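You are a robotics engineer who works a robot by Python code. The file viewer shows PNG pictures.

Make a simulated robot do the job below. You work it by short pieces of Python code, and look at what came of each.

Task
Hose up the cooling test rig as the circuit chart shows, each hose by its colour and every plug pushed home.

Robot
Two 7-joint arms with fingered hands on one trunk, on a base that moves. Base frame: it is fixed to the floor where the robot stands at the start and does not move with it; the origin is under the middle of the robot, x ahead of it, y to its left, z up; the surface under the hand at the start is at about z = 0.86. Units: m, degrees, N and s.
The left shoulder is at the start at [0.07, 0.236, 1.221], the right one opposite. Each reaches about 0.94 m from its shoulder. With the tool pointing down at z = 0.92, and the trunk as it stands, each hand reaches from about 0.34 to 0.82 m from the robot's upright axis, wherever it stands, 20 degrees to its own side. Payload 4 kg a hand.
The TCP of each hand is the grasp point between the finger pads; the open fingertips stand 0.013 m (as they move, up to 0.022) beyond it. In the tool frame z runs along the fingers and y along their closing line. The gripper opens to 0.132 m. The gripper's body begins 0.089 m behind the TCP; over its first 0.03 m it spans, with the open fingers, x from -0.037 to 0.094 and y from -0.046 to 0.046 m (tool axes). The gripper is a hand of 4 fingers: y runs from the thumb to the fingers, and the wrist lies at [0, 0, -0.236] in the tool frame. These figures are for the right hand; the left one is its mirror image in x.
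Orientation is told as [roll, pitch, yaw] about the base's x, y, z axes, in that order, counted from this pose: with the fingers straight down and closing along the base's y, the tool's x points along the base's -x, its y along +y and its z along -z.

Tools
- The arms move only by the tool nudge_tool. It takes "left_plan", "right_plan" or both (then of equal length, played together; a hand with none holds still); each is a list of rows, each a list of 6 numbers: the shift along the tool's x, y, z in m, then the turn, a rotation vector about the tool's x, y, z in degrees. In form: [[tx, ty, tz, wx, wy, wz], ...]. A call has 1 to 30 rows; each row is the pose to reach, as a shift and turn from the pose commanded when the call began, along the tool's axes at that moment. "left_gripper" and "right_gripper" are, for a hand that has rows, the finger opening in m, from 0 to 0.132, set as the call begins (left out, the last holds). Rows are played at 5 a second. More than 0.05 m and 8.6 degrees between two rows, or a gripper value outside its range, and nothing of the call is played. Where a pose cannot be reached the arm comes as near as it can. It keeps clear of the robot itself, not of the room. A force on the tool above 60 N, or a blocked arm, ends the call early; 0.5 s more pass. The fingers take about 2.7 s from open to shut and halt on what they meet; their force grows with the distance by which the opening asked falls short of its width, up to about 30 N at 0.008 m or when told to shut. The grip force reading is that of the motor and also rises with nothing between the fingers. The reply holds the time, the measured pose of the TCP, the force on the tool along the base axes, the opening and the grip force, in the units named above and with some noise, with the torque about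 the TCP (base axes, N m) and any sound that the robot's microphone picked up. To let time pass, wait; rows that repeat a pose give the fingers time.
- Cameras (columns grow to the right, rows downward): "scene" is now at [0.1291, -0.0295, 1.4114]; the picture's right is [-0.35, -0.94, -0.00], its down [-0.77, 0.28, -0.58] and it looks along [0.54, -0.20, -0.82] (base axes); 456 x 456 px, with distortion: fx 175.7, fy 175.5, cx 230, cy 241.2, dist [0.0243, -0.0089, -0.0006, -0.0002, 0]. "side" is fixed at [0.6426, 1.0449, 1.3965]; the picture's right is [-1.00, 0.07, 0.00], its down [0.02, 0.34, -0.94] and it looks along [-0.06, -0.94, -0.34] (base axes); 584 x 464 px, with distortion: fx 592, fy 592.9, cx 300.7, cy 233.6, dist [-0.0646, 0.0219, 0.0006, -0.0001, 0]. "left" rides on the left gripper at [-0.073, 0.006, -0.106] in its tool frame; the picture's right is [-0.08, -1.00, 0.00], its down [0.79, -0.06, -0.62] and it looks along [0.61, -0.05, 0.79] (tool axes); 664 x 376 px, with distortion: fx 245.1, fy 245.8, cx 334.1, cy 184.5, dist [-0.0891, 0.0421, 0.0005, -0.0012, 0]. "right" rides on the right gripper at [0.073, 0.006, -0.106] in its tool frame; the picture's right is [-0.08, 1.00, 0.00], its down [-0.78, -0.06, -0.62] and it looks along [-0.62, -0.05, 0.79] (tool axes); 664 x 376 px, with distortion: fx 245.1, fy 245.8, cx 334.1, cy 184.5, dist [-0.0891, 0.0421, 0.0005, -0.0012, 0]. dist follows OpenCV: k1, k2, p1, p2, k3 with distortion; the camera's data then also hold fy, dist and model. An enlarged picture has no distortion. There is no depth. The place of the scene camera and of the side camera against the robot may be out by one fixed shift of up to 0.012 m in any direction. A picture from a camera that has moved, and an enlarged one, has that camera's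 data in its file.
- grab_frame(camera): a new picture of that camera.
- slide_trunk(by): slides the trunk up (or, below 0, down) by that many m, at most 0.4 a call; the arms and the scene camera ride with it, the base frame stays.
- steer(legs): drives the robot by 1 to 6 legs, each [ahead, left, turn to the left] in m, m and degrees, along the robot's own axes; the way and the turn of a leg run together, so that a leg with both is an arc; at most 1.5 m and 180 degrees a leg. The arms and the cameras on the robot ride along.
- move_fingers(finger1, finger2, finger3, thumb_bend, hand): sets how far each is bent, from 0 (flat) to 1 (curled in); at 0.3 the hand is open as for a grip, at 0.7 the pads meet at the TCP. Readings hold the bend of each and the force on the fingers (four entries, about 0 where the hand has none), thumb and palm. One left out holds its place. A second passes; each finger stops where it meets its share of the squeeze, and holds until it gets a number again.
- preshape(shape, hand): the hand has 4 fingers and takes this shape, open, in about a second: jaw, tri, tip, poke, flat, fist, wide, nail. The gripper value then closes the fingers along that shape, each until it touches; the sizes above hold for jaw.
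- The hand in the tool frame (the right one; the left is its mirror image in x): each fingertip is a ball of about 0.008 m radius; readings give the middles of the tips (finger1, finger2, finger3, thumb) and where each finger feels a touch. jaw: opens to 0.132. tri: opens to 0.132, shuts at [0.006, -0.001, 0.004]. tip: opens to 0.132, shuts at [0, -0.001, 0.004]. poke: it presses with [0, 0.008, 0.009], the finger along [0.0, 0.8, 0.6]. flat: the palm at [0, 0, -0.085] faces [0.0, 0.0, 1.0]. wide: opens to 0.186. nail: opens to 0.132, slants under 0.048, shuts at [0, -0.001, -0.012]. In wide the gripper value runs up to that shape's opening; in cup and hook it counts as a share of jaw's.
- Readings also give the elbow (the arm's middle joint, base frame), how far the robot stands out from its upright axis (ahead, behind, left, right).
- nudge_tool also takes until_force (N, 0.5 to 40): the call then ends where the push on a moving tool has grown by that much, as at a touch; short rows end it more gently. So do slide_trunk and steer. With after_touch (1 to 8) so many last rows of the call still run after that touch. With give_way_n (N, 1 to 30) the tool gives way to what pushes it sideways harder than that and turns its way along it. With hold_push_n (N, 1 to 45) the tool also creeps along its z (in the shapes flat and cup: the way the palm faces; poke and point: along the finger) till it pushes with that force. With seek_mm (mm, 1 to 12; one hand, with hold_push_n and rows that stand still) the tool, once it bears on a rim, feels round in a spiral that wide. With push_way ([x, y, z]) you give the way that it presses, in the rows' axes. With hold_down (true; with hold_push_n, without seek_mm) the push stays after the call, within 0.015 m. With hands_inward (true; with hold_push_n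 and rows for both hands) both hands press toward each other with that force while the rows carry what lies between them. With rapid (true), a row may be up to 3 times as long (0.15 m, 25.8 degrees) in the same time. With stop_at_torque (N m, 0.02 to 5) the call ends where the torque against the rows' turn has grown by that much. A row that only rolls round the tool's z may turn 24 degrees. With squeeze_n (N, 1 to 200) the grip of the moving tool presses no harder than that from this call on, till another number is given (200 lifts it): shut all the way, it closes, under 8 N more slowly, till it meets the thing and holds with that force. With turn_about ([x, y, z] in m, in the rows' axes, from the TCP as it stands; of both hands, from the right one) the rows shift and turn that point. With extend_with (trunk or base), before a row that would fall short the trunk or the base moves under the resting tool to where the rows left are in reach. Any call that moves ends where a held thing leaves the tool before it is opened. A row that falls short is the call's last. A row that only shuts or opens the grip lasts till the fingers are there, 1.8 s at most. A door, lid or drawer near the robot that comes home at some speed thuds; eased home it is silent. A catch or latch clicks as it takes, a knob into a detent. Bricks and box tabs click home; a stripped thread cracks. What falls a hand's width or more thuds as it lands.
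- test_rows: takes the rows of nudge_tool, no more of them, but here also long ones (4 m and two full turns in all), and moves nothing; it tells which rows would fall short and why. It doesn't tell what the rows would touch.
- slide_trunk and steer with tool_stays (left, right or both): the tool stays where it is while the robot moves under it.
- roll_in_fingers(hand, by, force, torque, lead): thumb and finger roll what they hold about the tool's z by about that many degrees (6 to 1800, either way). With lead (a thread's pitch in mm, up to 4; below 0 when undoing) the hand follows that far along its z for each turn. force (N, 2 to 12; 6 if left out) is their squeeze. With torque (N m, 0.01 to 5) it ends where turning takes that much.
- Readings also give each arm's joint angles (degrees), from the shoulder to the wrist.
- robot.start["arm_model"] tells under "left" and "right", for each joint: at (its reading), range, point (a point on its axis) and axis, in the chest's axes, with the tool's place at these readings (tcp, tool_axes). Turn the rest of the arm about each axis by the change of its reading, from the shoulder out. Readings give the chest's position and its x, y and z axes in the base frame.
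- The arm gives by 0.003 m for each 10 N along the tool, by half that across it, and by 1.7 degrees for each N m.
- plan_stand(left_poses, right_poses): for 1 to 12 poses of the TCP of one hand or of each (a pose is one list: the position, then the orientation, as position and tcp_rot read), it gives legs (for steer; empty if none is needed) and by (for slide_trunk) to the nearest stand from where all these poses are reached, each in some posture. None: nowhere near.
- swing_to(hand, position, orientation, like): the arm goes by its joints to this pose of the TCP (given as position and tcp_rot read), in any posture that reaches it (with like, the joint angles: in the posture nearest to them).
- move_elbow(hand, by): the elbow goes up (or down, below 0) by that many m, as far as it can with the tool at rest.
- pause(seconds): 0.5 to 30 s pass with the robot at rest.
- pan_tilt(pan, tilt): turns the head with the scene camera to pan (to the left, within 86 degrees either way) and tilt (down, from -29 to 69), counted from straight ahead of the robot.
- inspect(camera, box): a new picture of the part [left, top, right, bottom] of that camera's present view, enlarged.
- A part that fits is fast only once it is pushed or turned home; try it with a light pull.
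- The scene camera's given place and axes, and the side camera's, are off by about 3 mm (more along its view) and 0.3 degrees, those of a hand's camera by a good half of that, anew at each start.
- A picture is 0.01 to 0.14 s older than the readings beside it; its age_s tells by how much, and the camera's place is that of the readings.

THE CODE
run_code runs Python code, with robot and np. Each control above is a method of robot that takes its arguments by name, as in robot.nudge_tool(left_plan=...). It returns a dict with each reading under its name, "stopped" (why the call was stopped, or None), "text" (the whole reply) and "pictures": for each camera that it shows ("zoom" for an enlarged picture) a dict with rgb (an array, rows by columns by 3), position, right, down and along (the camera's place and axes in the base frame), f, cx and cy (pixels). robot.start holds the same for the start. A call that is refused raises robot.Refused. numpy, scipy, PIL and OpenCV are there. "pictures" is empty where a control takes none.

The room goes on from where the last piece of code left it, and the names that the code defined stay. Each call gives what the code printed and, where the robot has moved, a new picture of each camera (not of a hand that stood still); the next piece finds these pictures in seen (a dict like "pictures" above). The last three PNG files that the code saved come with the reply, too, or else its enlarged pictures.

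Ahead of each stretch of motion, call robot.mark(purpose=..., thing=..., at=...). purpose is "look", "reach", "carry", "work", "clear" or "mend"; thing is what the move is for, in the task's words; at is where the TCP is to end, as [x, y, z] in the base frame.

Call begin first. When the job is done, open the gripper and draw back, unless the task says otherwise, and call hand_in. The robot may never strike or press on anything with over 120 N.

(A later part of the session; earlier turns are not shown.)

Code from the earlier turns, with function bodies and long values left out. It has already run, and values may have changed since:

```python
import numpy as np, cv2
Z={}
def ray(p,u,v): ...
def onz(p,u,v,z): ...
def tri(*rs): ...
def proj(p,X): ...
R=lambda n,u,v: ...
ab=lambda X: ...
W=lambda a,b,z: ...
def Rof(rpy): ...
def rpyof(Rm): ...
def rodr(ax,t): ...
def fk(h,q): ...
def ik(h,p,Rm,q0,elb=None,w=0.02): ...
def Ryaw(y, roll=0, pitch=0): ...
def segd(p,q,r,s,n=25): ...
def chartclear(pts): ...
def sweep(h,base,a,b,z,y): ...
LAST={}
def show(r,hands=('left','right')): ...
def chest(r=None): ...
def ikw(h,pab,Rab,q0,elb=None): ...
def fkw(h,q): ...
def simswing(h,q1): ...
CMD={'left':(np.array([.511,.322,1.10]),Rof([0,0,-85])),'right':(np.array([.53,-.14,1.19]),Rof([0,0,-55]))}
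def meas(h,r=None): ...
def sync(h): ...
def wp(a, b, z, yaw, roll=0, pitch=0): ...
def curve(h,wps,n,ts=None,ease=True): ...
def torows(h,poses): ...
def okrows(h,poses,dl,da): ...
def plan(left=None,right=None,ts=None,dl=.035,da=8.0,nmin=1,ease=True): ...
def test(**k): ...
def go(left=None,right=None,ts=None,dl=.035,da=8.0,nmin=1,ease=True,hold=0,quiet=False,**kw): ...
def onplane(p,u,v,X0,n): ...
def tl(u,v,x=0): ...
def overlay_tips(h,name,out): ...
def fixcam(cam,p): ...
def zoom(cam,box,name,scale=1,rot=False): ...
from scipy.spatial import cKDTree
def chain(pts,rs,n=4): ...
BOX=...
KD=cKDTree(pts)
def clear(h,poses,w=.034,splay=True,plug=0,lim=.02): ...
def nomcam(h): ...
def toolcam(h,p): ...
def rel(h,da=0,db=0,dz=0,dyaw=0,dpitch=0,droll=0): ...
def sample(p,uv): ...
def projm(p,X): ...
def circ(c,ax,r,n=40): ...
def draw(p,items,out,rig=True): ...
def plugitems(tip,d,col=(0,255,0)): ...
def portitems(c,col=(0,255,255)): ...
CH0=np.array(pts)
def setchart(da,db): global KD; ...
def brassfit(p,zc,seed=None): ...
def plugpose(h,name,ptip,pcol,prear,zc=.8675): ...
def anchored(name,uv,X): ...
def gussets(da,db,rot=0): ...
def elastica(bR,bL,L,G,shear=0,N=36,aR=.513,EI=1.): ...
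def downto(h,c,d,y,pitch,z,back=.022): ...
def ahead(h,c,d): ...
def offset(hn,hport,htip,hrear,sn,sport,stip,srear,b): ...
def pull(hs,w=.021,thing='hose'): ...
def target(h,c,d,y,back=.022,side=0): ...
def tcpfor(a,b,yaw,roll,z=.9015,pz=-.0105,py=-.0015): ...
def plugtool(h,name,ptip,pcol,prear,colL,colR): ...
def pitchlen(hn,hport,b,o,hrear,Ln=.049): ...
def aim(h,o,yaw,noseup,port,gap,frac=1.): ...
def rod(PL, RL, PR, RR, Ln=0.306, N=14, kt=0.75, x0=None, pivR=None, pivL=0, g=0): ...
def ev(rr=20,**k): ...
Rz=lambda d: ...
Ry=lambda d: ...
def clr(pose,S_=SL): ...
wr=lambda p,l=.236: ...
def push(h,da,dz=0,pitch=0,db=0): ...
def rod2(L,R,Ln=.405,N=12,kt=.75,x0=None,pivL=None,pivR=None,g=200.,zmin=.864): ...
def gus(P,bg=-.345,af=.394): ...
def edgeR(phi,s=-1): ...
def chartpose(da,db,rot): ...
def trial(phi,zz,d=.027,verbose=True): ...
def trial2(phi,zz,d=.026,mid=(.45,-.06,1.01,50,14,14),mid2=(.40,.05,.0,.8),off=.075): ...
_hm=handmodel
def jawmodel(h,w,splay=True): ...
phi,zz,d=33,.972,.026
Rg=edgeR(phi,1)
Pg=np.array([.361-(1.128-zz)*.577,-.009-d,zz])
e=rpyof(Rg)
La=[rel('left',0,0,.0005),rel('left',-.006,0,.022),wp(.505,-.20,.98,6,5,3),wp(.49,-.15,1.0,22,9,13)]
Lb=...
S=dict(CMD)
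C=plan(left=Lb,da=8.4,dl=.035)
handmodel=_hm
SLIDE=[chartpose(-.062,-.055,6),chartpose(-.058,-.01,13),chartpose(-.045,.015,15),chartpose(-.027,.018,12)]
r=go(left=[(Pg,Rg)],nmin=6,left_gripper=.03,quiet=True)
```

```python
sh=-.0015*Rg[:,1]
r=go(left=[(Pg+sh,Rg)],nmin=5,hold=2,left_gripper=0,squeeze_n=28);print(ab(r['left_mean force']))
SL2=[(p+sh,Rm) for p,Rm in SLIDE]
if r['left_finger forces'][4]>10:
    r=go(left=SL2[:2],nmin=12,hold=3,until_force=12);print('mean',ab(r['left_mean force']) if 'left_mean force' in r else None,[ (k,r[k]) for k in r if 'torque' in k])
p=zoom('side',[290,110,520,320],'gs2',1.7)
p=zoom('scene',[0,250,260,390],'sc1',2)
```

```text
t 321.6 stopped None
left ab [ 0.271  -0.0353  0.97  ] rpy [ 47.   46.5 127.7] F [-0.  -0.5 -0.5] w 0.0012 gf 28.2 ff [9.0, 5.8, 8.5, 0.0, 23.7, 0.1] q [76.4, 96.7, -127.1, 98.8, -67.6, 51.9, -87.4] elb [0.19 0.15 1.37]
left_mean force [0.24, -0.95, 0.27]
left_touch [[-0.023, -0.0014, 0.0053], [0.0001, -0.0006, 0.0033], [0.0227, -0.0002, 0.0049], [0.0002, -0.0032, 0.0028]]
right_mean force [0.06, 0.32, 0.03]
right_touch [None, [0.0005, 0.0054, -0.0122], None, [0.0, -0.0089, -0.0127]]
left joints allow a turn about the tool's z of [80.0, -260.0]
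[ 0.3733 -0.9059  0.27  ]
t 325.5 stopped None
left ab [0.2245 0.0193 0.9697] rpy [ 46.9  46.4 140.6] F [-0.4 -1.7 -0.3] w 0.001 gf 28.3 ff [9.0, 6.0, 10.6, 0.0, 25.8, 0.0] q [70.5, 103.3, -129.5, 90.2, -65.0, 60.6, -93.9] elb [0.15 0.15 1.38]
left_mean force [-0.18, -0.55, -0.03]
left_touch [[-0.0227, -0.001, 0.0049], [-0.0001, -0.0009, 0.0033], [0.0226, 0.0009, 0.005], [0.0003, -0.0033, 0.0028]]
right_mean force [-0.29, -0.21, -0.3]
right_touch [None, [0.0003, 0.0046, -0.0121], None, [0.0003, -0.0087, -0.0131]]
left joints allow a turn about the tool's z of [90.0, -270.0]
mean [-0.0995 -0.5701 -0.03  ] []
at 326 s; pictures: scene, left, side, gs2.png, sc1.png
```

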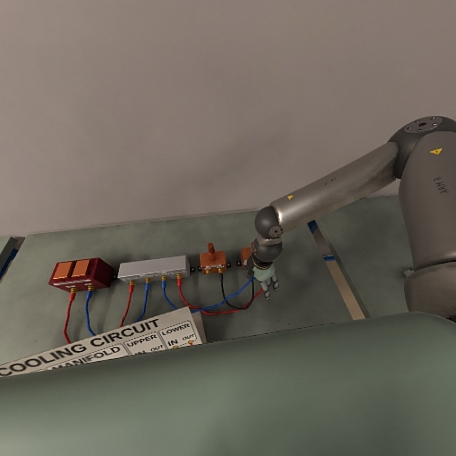

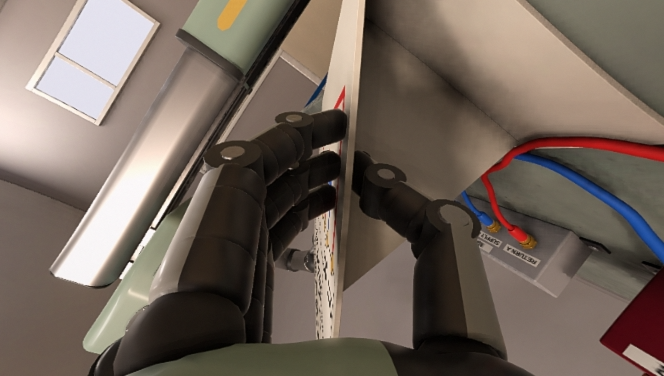

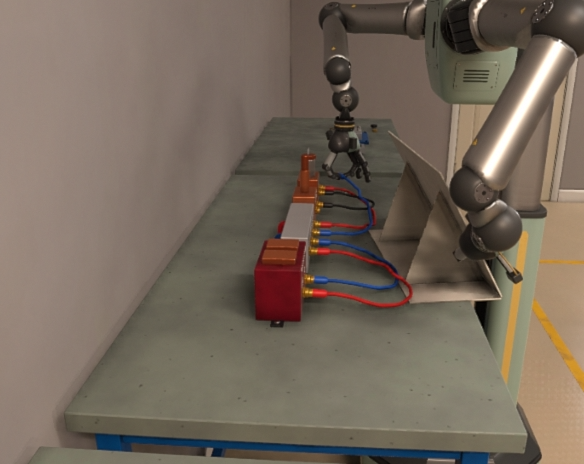

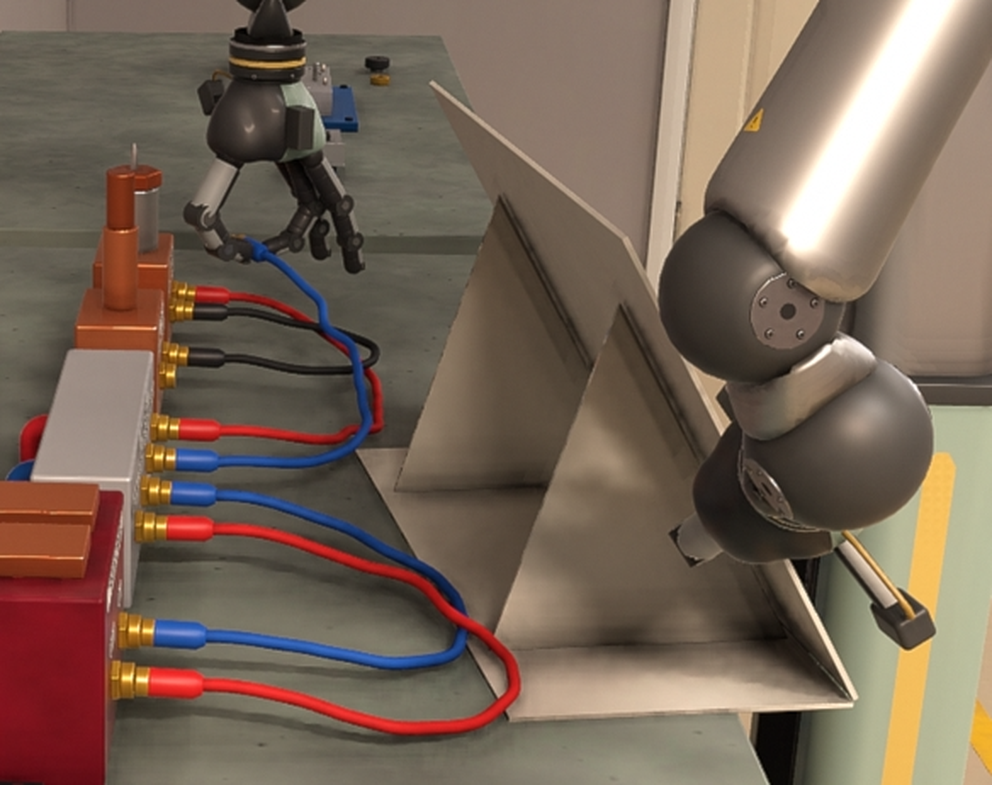

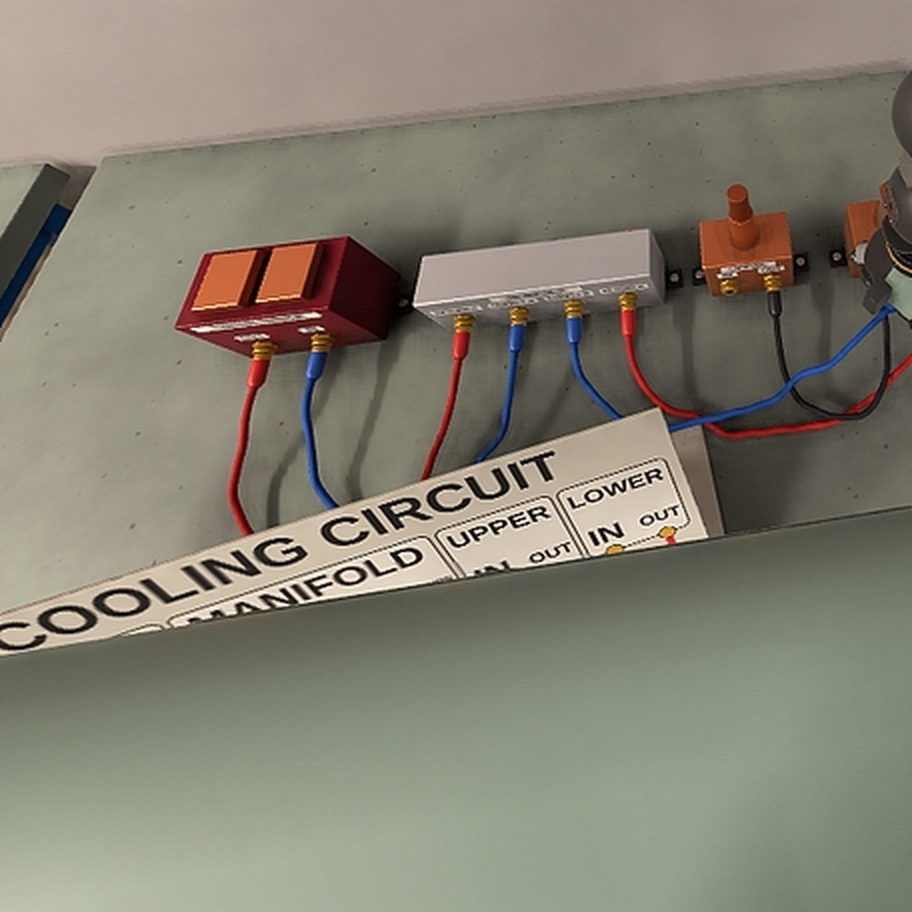

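```python
Sd=Z['gs2']
pts=[ab(onz(Sd,*p,.868)) for p in((510,717),(854,704),(357,451),(397,490))];print('plate BL,FL,BR,g2',pts)
dd=pts[0]-pts[2];print('rot',np.degrees(np.arctan2(-dd[0],dd[1])),'centre',(pts[1]+pts[2])/2)
print('redA apex',ab(onz(Sd,514,672,.88)),'blueA apex',ab(onz(Sd,463,625,.875)))
def setchart2(da,db,rot):
    global KD
    c=np.array([.359,-.141,0]);KD=cKDTree((CH0-c)@Rz(rot).T+c+[da,db,0]);BOX.pop('cbase',None)
setchart2(-.032,.016,16)
sync('right')
FR=tcpfor(.506,-.399,180,17,pz=-.0122,py=-.0005);print(FR[0])
Rp=[wp(.495,-.525,.962,140,4),wp(.497,-.46,.976,160,10),wp(.502,-.412,.965,175,15),wp(.505,-.403,.925,180,17),FR]
C=plan(right=Rp,nmin=18);clear('right',C['right'],.012,lim=.03)
FIXL=tcpfor(.526,-.2212,0,3)
x0=None
for r_ in Rp:
    s=rod2(FIXL,r_,N=12,pivL=0,pivR=0,x0=x0,g=150);x0=s['x'];P=s['P'];Pd=np.vstack([P[i]+(P[i+1]-P[i])*t for i in range(12) for t in(0,.25,.5,.75)])
    print(s['MR'].round(1),'apex',P[P[:,0].argmin()].round(3),'chart dist',KD.query(Pd)[0].min().round(3))
S=CMD['right'];CMD['right']=FR;clear('right',[rel('right',.024)],.012,lim=.02);CMD['right']=S
Lf=[tuple(x) for x in(chartpose(-.052,.012,16),chartpose(-.032,.016,16))];Lf=[(p+sh,Rm) for p,Rm in Lf]
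C=test(left=Lf,nmin=8);C=test(right=Rp,nmin=18)
```

```text
plate BL,FL,BR,g2 [array([0.3502, 0.0629, 0.868 ]), array([0.1637, 0.0335, 0.868 ]), array([ 0.4177, -0.3513,  0.868 ]), array([ 0.3932, -0.2749,  0.868 ])]
rot 9.255476277720335 centre [ 0.2907 -0.1589  0.868 ]
redA apex [0.3458 0.0323 0.88  ] blueA apex [ 0.3675 -0.0391  0.875 ]
[ 0.506 -0.403  0.89 ]
right clear: {'lower': (0.0268, 'thumb', 0), 'lpin': (0.0255, 'cam', 4), 'urod': (0.0035, 'cam', 14), 'chart': (0.028, 'wrist', 16), 'upper': (0.0262, 'f13', 17), 'U_OUT': (0.0197, 'f13', 17)}
[ 0.7 -4.  -2.4] apex [ 0.389 -0.351  0.928] chart dist 0.015
[ 1.  -3.8 -2.3] apex [ 0.363 -0.322  0.931] chart dist 0.004
[ 1.  -3.2 -2. ] apex [ 0.351 -0.306  0.92 ] chart dist 0.002
[ 0.3 -2.6 -1.7] apex [ 0.348 -0.302  0.898] chart dist 0.002
[-0.4 -2.3 -1.5] apex [ 0.348 -0.3    0.881] chart dist 0.003
right clear: {'upper': (0.0022, 'f13', 0), 'urod': (0.0111, 'cam', 0), 'U_OUT': (0.0105, 'f2', 0), 'U_IN': (0.0099, 'thumb', 0)}
8 rows: every row is in reach
left fingertips at the last pose, as now bent (base frame): [[0.23, 0.011, 0.953], [0.24, 0.001, 0.97], [0.251, -0.011, 0.987], [0.253, 0.004, 0.963]]
18 rows: every row is in reach
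right fingertips at the last pose, as now bent (base frame): [[0.454, -0.549, 0.909], [0.441, -0.478, 0.903], [0.408, -0.543, 0.909], [0.444, -0.452, 0.898]]
at 326 s; pictures: scene, side
```

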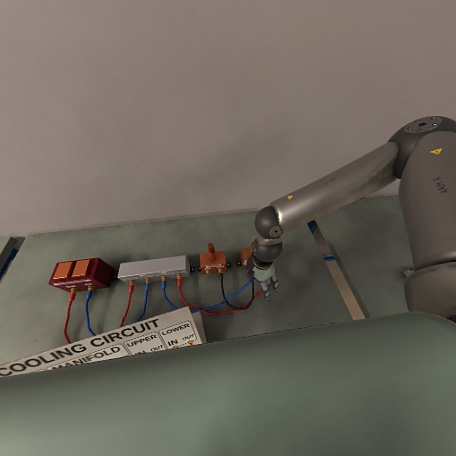

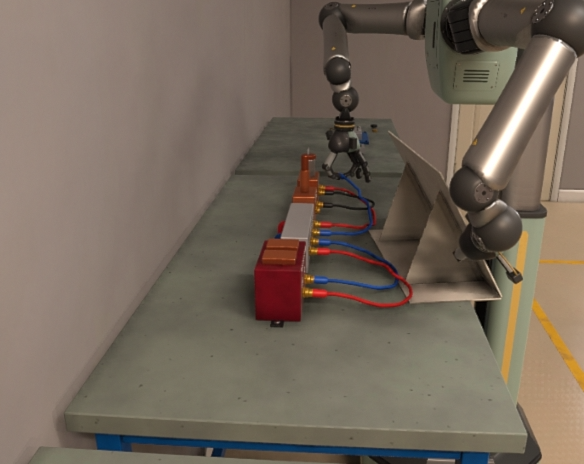

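```python
def chartT(da,db,rot,lag=3.5):
    p,Rm=chartpose(da,db,rot);return (p+sh,Rz(lag)@Rm)
Lf=[chartT(-.055,.012,15),chartT(-.032,.018,16)]
robot.mark(purpose='mend',thing='circuit chart stand (put it back in its place)',at=list(W(*Lf[-1][0])))
r=go(left=Lf,nmin=9,hold=5,until_force=8);print('mean',ab(r['left_mean force']) if 'left_mean force' in r else None)
print([l for l in r['text'].split('\n') if 'orque' in l])
p=zoom('side',[290,110,520,320],'gs2',1.7)
p=zoom('scene',[0,250,260,390],'sc1',2)
```

```text
t 328.6 stopped None
left ab [0.2404 0.0423 0.9694] rpy [ 46.9  46.6 146.8] F [-2.4  0.1 -0.2] w 0.0008 gf 28.5 ff [8.7, 6.3, 12.7, 0.0, 25.2, 0.0] q [66.0, 102.7, -127.0, 86.1, -59.7, 67.0, -89.3] elb [0.16 0.15 1.39]
left_mean force [-2.27, -0.12, -0.08]
left_touch [[-0.024, -0.0015, 0.0052], [0.0001, 0.0005, 0.0047], [0.0233, 0.0014, 0.0063], [0.0001, -0.0046, 0.0022]]
right_mean force [-0.14, -0.29, -0.05]
right_touch [None, [-0.0001, 0.0055, -0.0123], None, [-0.0003, -0.0092, -0.0134]]
left joints allow a turn about the tool's z of [160.0, -270.0]
mean [-2.2295 -0.4433 -0.08  ]
[]
at 329 s; pictures: scene, left, side, gs2.png, sc1.png
```

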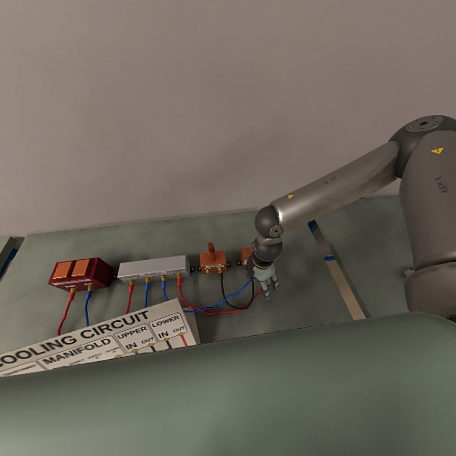

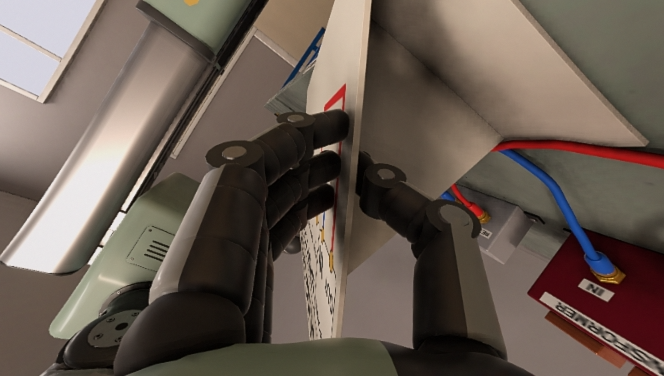

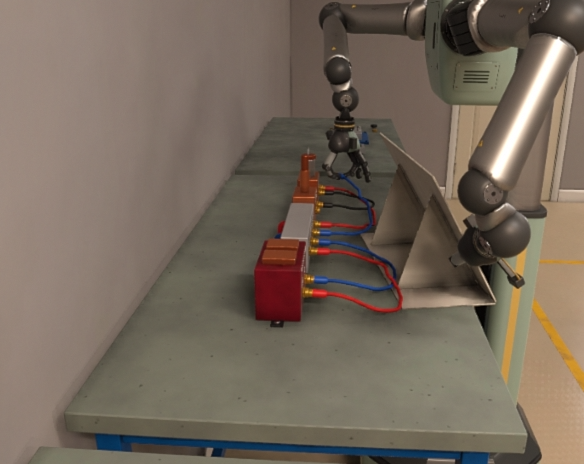

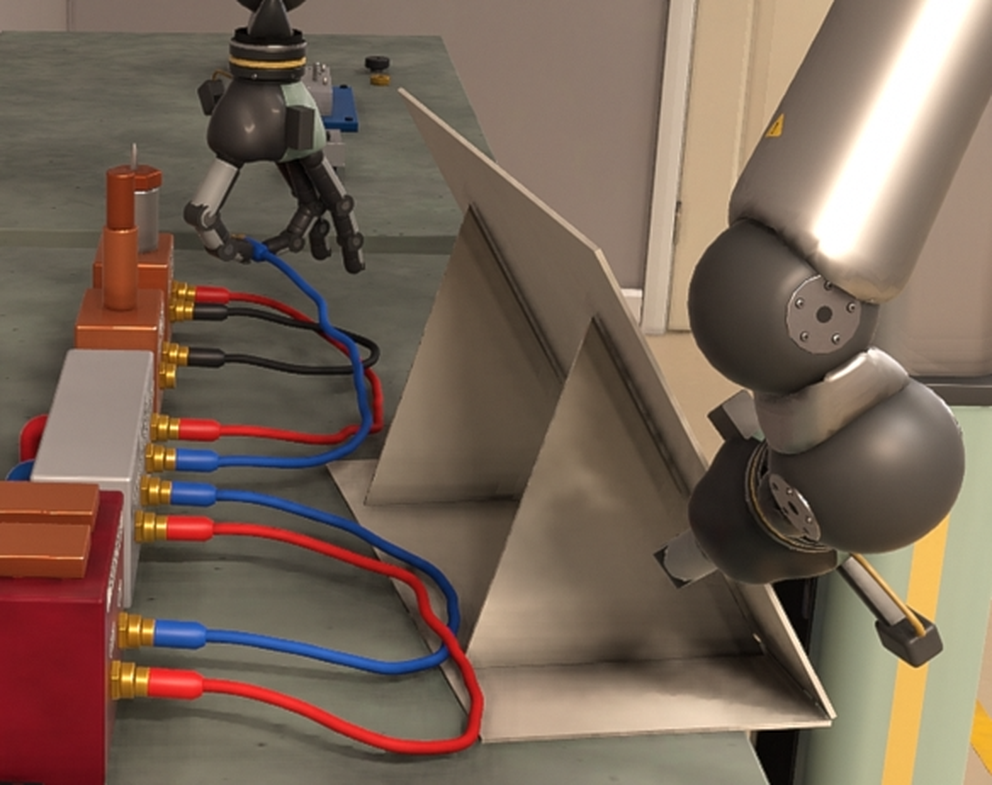

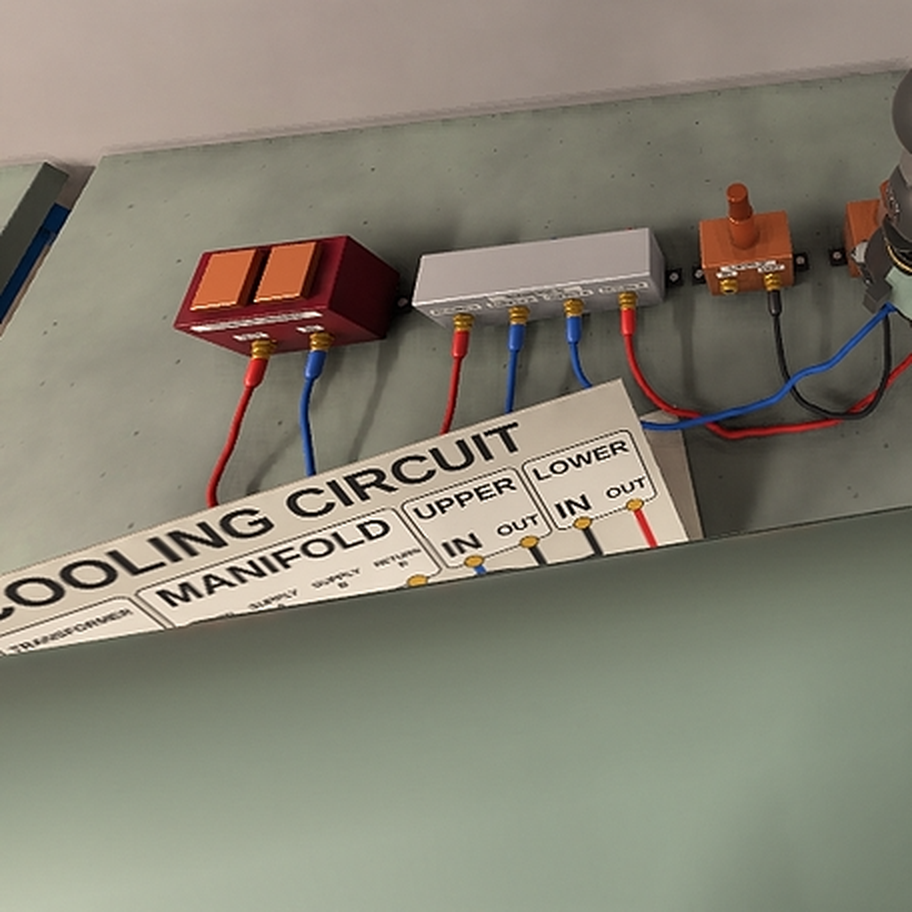

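```python
def chartmeas(Sd,BL,FL_,BR,TL=None,TR=None):
    pts=[ab(onz(Sd,*p,.868)) for p in(BL,FL_,BR)];dd=pts[0]-pts[2]
    rot=np.degrees(np.arctan2(-dd[0],dd[1]))+.7;c=(pts[1]+pts[2])/2
    D=c-[.3057,-.225,.868]+[-.051,-.077,0];print('plate',[p.round(3) for p in pts],'rot %.1f'%rot,'shift',D[:2].round(4),'dist %.4f'%np.linalg.norm(D[:2]))
    if TL:
        t=[ab(onz(Sd,*p,1.129)) for p in(TL,TR)];print('top',t)
    return D[0],D[1],rot
cp=chartmeas(Z['gs2'],(481,739),(833,722),(329,464),(598,250),(400,89))
X,e=tri(ray(Z['gs2'],400,89),ray(Z['sc1'],621,379));print('TR',ab(X),e, 'expected',np.array([.359+cp[0],-.141+cp[1],0])+Rz(cp[2])@[.054,-.207,1.1316])
print('g1 foot',ab(onz(Z['gs2'],467,668,.868)),'g2',ab(onz(Z['gs2'],364,503,.868)))
print([k for k in LAST if 'left' in k])
```

```text
plate [array([0.368, 0.09 , 0.868]), array([0.18 , 0.056, 0.868]), array([ 0.438, -0.323,  0.868])] rot 10.4 shift [-0.0476  0.0146] dist 0.0498
top [array([0.3263, 0.0816, 1.129 ]), array([ 0.4  , -0.337,  1.129])]
TR [ 0.3991 -0.3255  1.1307] [0.0016356332098724322, 0.001635633209872383] expected [ 0.4018 -0.3203  1.1316]
g1 foot [0.3682 0.0037 0.868 ] g2 [ 0.4164 -0.2486  0.868 ]
['left_position', 'left_tcp_rot', 'left_wrist_force', 'left_moment', 'left_grip_width', 'left_gripper_force', 'left_shape', 'left_bend', 'left_finger forces', 'left_fingertips', 'left_joint angles', 'left_elbow', 'trunk travel left (down, up)', "left joints allow a turn about the tool's z of", 'left_mean force', 'left_touch', 'stopped in row 27 (left hand)', 'stopped in row 1 (left hand)', 'stopped in row 10 (left hand)', 'stopped in row 8 (left hand)', 'stopped in row 6 (left hand)', 'left hand out of reach, approached as far as the arm can']
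at 329 s; pictures: none, as the robot has not moved
```

```python
print(ab(LAST['left_moment']),ab(LAST['left_wrist_force']))
rr=robot.grab_frame(camera='side');print([k for k in rr.keys()][:40])
```

```text
[ 0.0566 -0.0423 -0.23  ] [-2.4325  0.0528 -0.2   ]
['stopped', 'text', 'taken', 'pictures']
at 329 s; pictures: none, as the robot has not moved
```

```python
setchart2(*cp)
FR=tcpfor(.506,-.399,180,18,pz=-.0122,py=-.0005)
Rp=[wp(.495,-.525,.962,140,4),wp(.497,-.455,.978,161,11),wp(.501,-.405,.968,176,17),wp(.505,-.401,.925,180,18),FR]
C=plan(right=Rp,nmin=20);clear('right',C['right'],.012,lim=.025)
robot.mark(purpose='carry',thing='last blue plug to Upper IN',at=list(W(*FR[0])))
r=go(right=Rp,nmin=20)
p=zoom('right',[260,50,400,215],'gr',1.6)
p=zoom('side',[305,190,355,235],'gs2',1.6)
p=zoom('side',[290,110,520,320],'gs',1.5)
```

```text
right clear: {'urod': (0.0118, 'cam', 16), 'U_OUT': (0.02, 'f13', 19)}
t 333.2 stopped None
right ab [ 0.5047 -0.402   0.89  ] rpy [  18.1    0.1 -179.9] F [ 1.   0.3 -1. ] w 0.008 gf 22.0 ff [0.0, 18.3, 0.0, 0.0, 18.2, 0.0] q [89.9, -18.8, -128.6, 89.6, -68.5, 5.6, -72.1] elb [ 0.53 -0.53  1.36]
left_touch [[-0.0226, -0.0022, 0.0056], [0.0003, -0.0013, 0.0048], [0.0228, 0.0011, 0.005], [0.0003, -0.0039, 0.0019]]
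right_touch [None, [0.0, 0.0048, -0.0113], None, [0.0, -0.0085, -0.013]]
right joints allow a turn about the tool's z of [250.0, -100.0]
at 333 s; pictures: scene, right, side, gr.png, gs2.png, gs.png
```

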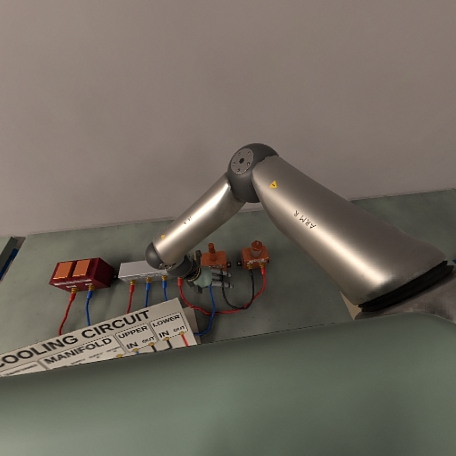

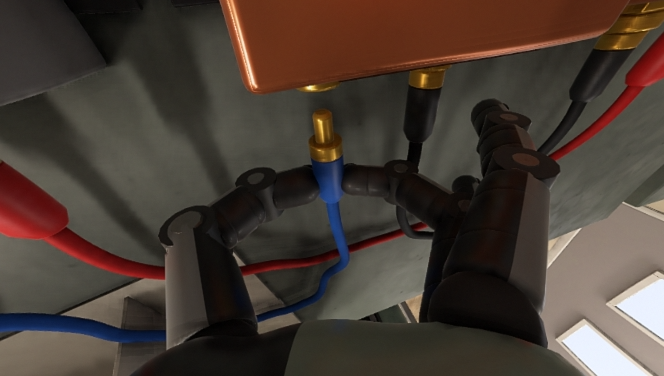

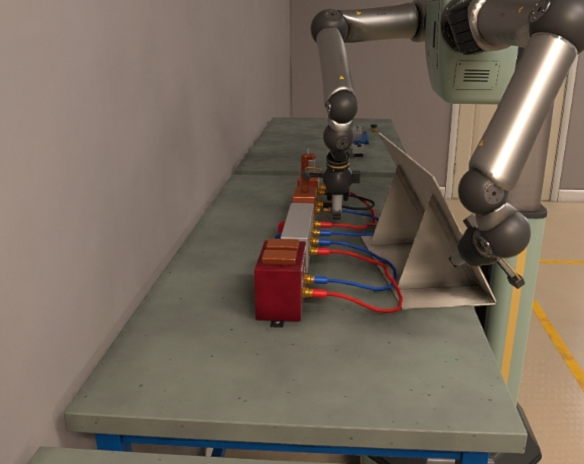

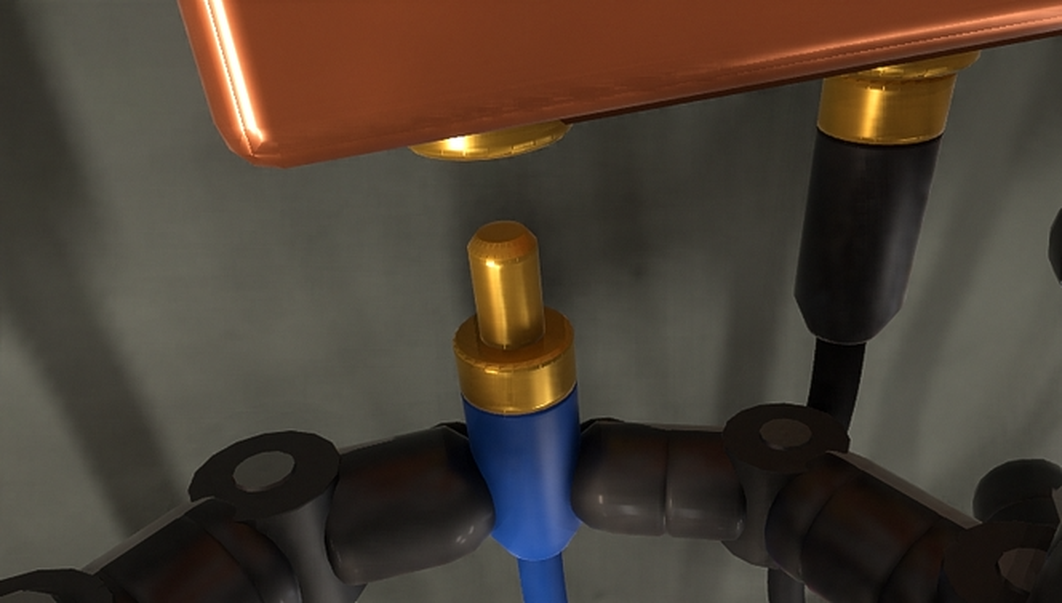

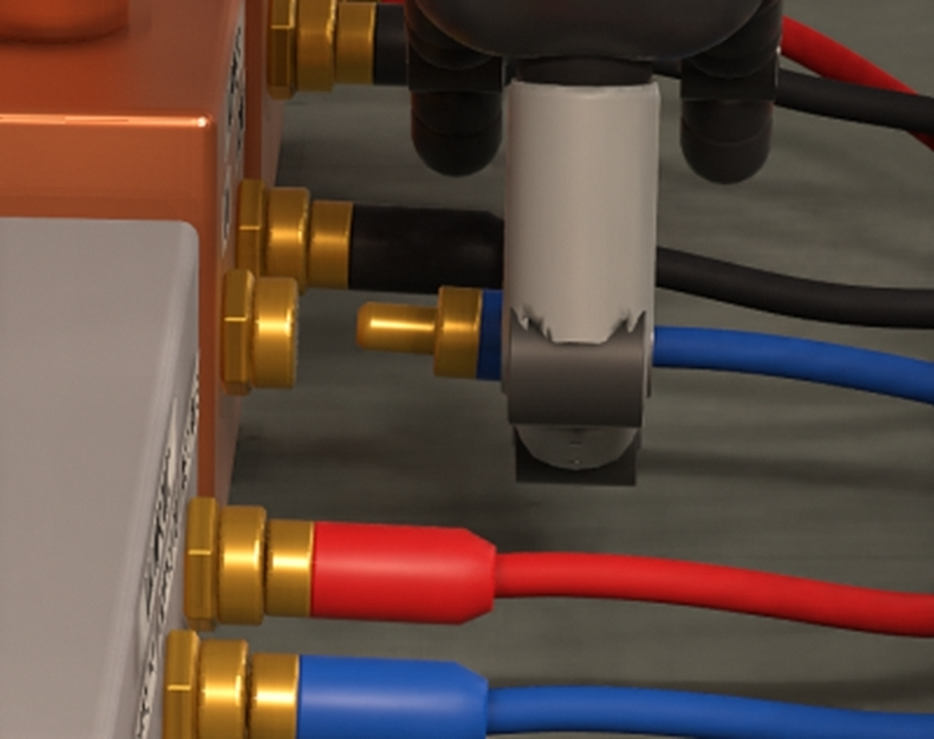

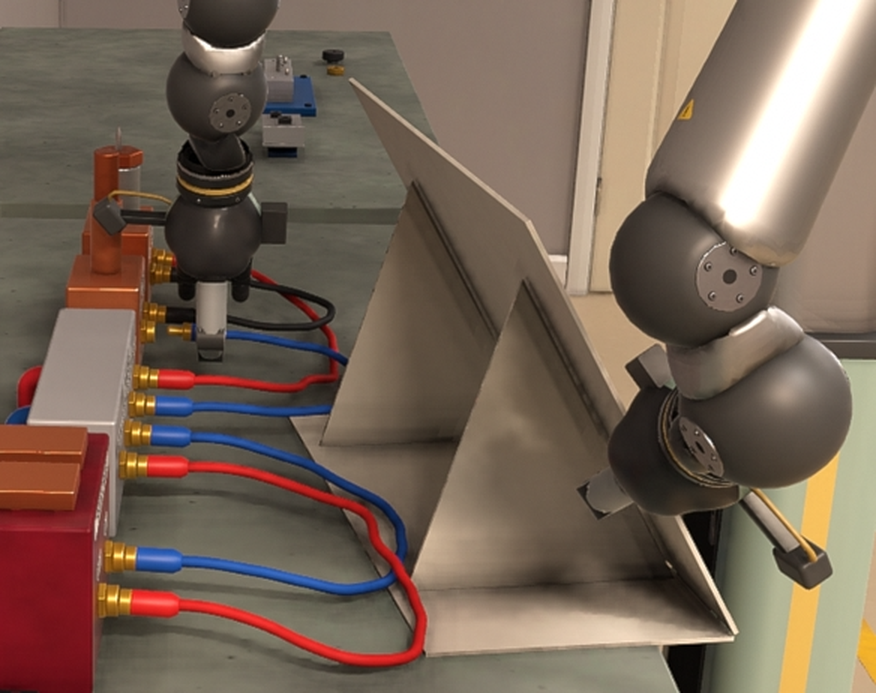

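```python
sync('right')
pt=ab(onz(Z['gr'],489,128,.9015));print(pt,'U_OUT collar',ab(onz(Z['gr'],884,66,.9015)))
oR=offset('gr',(489,128),(499,231),(536,544),'gs2',(296,333),(358,326),(654,344),-.399)
Ta=aim('right',oR[0],oR[1],oR[2],[pt[0],pt[1],.9015],.005,.7);Tb=(Ta[0]+[.0082,0,0],Ta[1])
if abs(oR[0][1])<.005 and abs(oR[0][2])<.005:
    robot.mark(purpose='work',thing='push the last blue plug home in Upper IN',at=list(W(.53,-.402,.890)))
    r=go(right=[Ta,Tb],ts=[.5,1],nmin=6,until_force=5)
    p=zoom('side',[305,190,355,235],'gs2',1.5)
```

```text
[ 0.5508 -0.3978  0.9015] U_OUT collar [ 0.5502 -0.4454  0.9015]
shift [-0.0026 -0.001   0.0009] tip-port [-0.0103  0.0006  0.0017] res 0.0002 yaw 0.8 noseup 2.6 len 0.0485
right tip in tool [ 0.0358 -0.0004 -0.014 ] dP [ 0.0049 -0.0003 -0.0006] rpy [ 18.1  -1.7 179.5]
t 334.9 stopped None
right ab [ 0.5159 -0.403   0.8896] rpy [ 18.   -1.9 179.7] F [-1.3  0.6 -0.5] w 0.008 gf 22.0 ff [0.0, 18.0, 0.0, 0.1, 18.7, 0.0] q [88.2, -16.8, -126.7, 86.1, -70.7, 6.5, -77.3] elb [ 0.54 -0.54  1.36]
left_touch [[-0.0227, -0.0023, 0.005], [-0.0009, -0.0007, 0.005], [0.023, 0.0012, 0.0041], [-0.0001, -0.0044, 0.0019]]
right_touch [None, [-0.0004, 0.0051, -0.0122], None, [-0.0001, -0.0083, -0.0136]]
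right joints allow a turn about the tool's z of [250.0, -100.0]
at 335 s; pictures: scene, right, side, gs2.png
```

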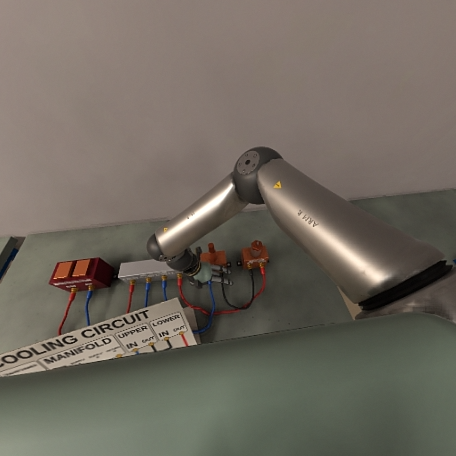

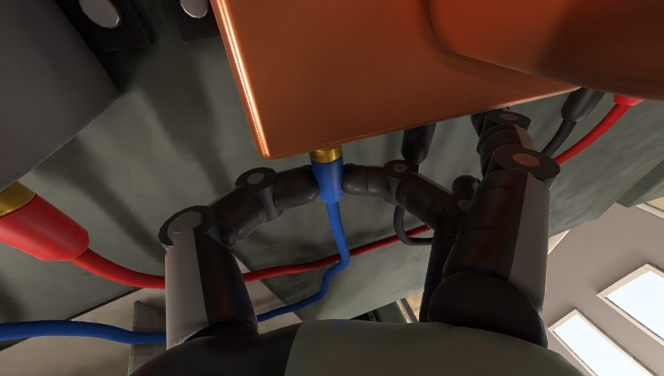

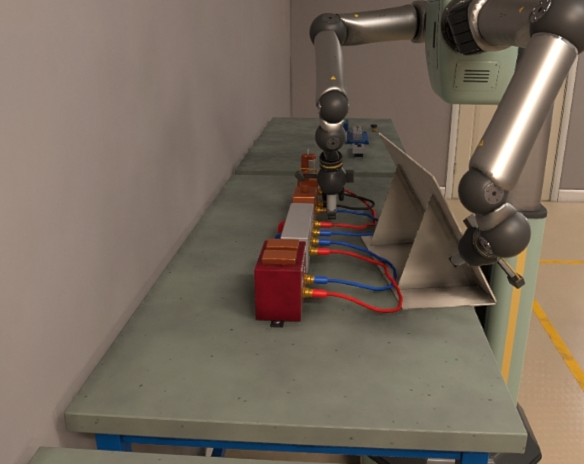

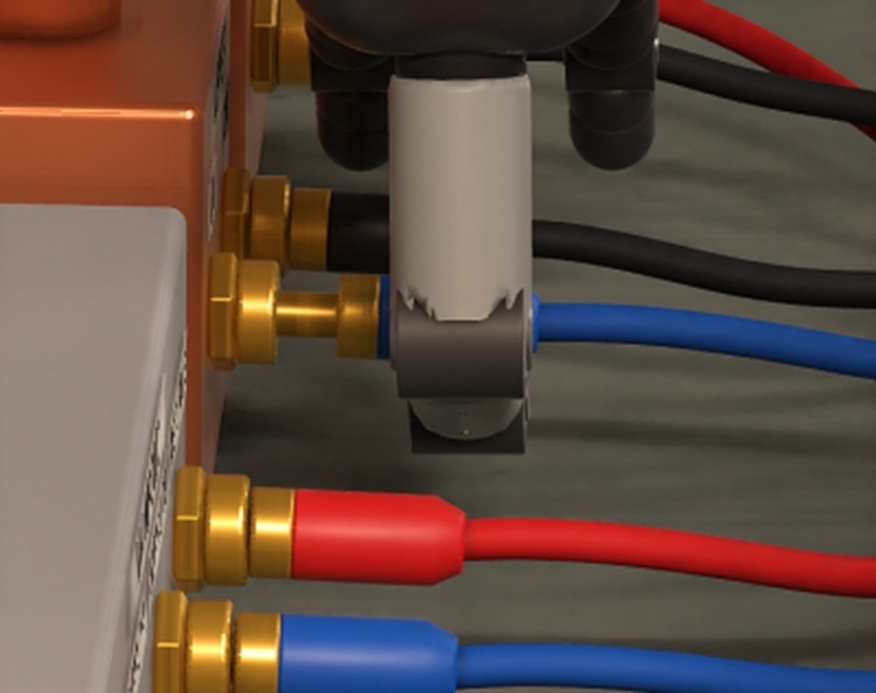

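```python
T=push('right',.0185,0,3)
if (wr(T)-T[0])[0]>(wr(CMD['right'])-CMD['right'][0])[0]: T=push('right',.0185,0,-3)
r=go(right=[T],nmin=7,hold=1,until_force=19)
if 'heard' in r and not r['stopped']:
    robot.mark(purpose='work',thing='light pull on the blue plug in Upper IN',at=list(W(.527,-.402,.890)))
    f=-ab(r['right_wrist_force'])[0]
    r=go(right=[rel('right',-(f+4)/1.8e3,0,0)],nmin=4,hold=2);print(ab(r['right_mean force']),ab(r['left_mean force']))
p=zoom('side',[305,190,355,235],'gs2',1.5)
```

```text
t 336.7 stopped None
right ab [ 0.5282 -0.402   0.8896] rpy [  17.8    0.6 -179.2] F [-14.9  -0.2  -0.3] w 0.008 gf 22.0 ff [0.0, 18.8, 0.0, 0.0, 18.7, 0.0] q [88.7, -17.4, -127.5, 85.4, -70.3, 4.9, -77.8] elb [ 0.54 -0.54  1.36]
left_touch [[-0.0231, -0.0018, 0.0056], [-0.0005, -0.0009, 0.0043], [0.0224, 0.0009, 0.0051], [0.0, -0.0033, 0.0022]]
right_touch [None, [0.0003, 0.0048, -0.0122], None, [-0.0001, -0.0088, -0.0128]]
right joints allow a turn about the tool's z of [250.0, -100.0]
heard snap
t 338.0 stopped None
right ab [ 0.5275 -0.4019  0.8893] rpy [  17.9    0.8 -179.5] F [2.7 0.8 0.6] w 0.0081 gf 22.2 ff [0.1, 19.2, 0.0, 0.0, 19.3, 0.0] q [88.7, -17.3, -127.2, 86.3, -70.6, 4.3, -76.6] elb [ 0.54 -0.54  1.36]
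left_mean force [-2.09, 0.77, 0.79]
left_touch [[-0.0233, -0.0015, 0.0047], [-0.0002, -0.0003, 0.0047], [0.0233, 0.0004, 0.0051], [-0.0001, -0.0041, 0.0016]]
right_mean force [1.58, 0.44, 0.19]
right_touch [None, [0.0, 0.0039, -0.0121], None, [0.0, -0.0095, -0.0132]]
right joints allow a turn about the tool's z of [250.0, -100.0]
[1.5009 0.6613 0.19  ] [-2.1786  0.4633  0.79  ]
at 338 s; pictures: scene, right, side, gs2.png
```

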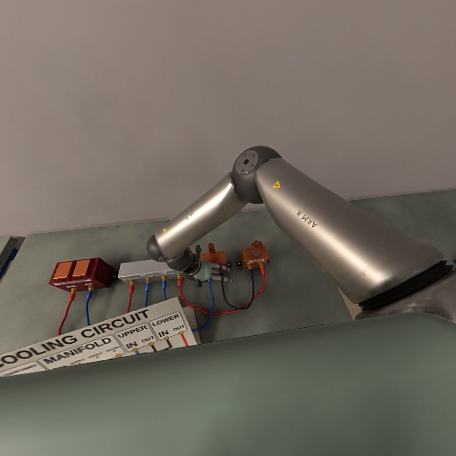

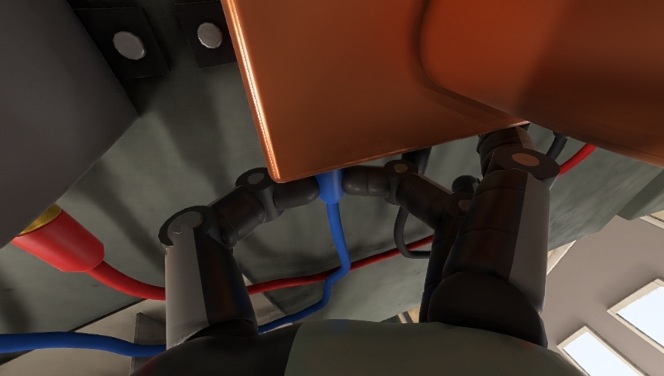

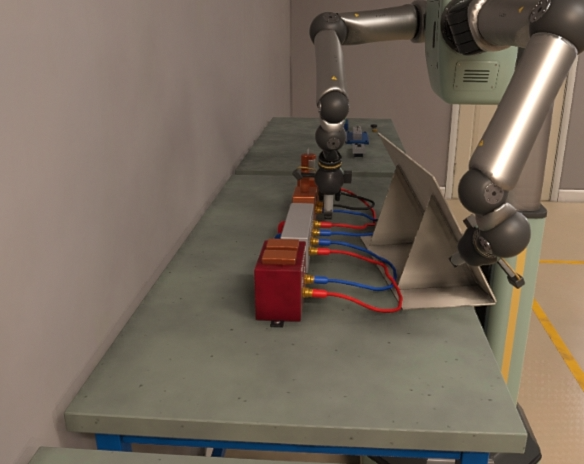

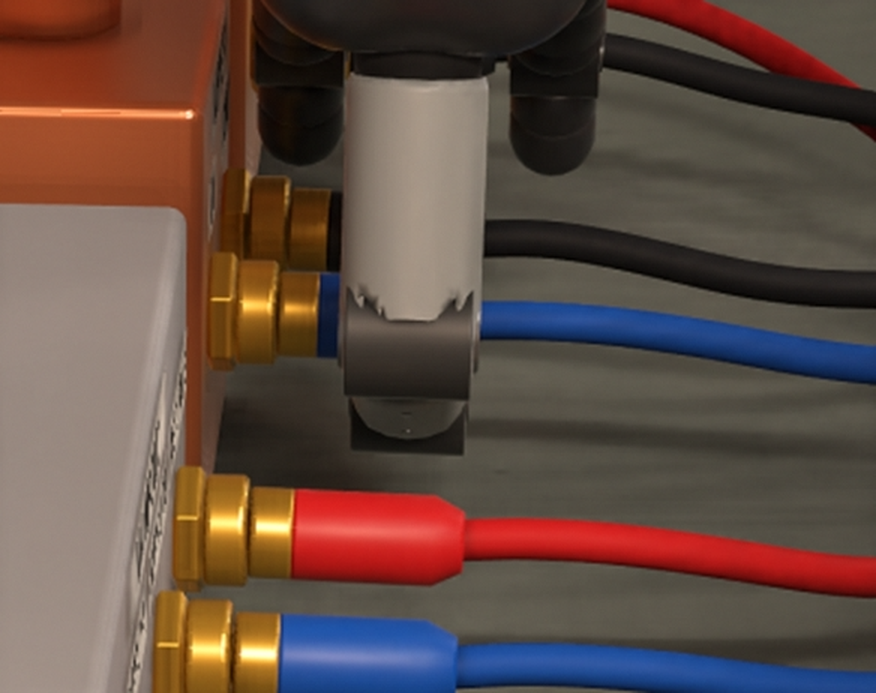

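```python
sync('right');CMD['right']=rel('right',-.0012)
Ra=[rel('right',0,0,.0005),rel('right',-.006,.003,.022),wp(.508,-.40,.985,179,16),wp(.505,-.49,1.02,170,9),wp(.49,-.63,1.03,150,1)]
ts=[.16,.28,.48,.7,1]
C=plan(right=Ra,ts=ts,nmin=17);clear('right',C['right'],.026,lim=.02)
l0=CMD['left'];l1=(l0[0]+[0,.001,0],Rz(8)@l0[1]);lm=(l0[0],Rz(2.5)@l0[1])
Lw=[l0,l0,l0,lm,l1]
C=test(left=Lw,right=Ra,ts=ts,nmin=17)
robot.mark(purpose='clear',thing='last blue plug; chart stand turned back toward its place',at=list(W(.49,-.63,1.03)))
r=go(left=Lw,right=Ra,ts=ts,nmin=17,hold=2,right_gripper=.026);print(ab(r['left_mean force']),ab(r['left_moment']))
p=zoom('side',[290,110,520,320],'gs2',1.7)
p=zoom('scene',[30,240,290,380],'sc1',2)
```

```text
right clear: {'upper': (0.0063, 'f13', 3), 'urod': (0.0146, 'cam', 3), 'U_IN': (0.0158, 'f2', 3), 'U_OUT': (0.014, 'f2', 0)}
20 rows: every row is in reach
left fingertips at the last pose, as now bent (base frame): [[0.23, 0.012, 0.952], [0.242, 0.003, 0.97], [0.254, -0.007, 0.987], [0.254, 0.008, 0.963]]
right fingertips at the last pose, as now bent (base frame): [[0.364, -0.771, 1.027], [0.388, -0.703, 1.042], [0.328, -0.742, 1.027], [0.404, -0.682, 1.043]]
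t 344.3 stopped None
left ab [0.2399 0.0429 0.9695] rpy [ 46.4  46.7 154.4] F [-3.4 -0.4  2.2] w 0.0013 gf 28.4 ff [5.6, 5.9, 17.6, 0.0, 25.9, 0.0] q [71.7, 108.5, -131.7, 88.0, -53.6, 67.3, -81.4] elb [0.12 0.14 1.39]
right ab [ 0.4888 -0.6313  1.0305] rpy [  1.    0.4 150.3] F [-0.4 -0.3 -0.8] w 0.0268 gf 0.0 ff [0.0, 0.1, 0.1, 0.0, 0.0, 0.0] q [112.0, 42.7, -125.4, 139.1, -65.9, -3.9, -59.4] elb [ 0.48 -0.88  1.46]
left_mean force [-2.62, -0.37, 1.68]
left_touch [[-0.0218, -0.0028, 0.0059], [0.001, 0.0003, 0.0047], [0.0241, 0.0025, 0.0057], [-0.0008, -0.004, 0.0005]]
right_mean force [0.04, -0.14, 0.21]
left joints allow a turn about the tool's z of [150.0, -270.0]
right joints allow a turn about the tool's z of [230.0, -110.0]
[-2.5402 -0.7407  1.68  ] [ 0.1191 -0.195  -0.33  ]
at 344 s; pictures: scene, right, left, side, gs2.png, sc1.png
```

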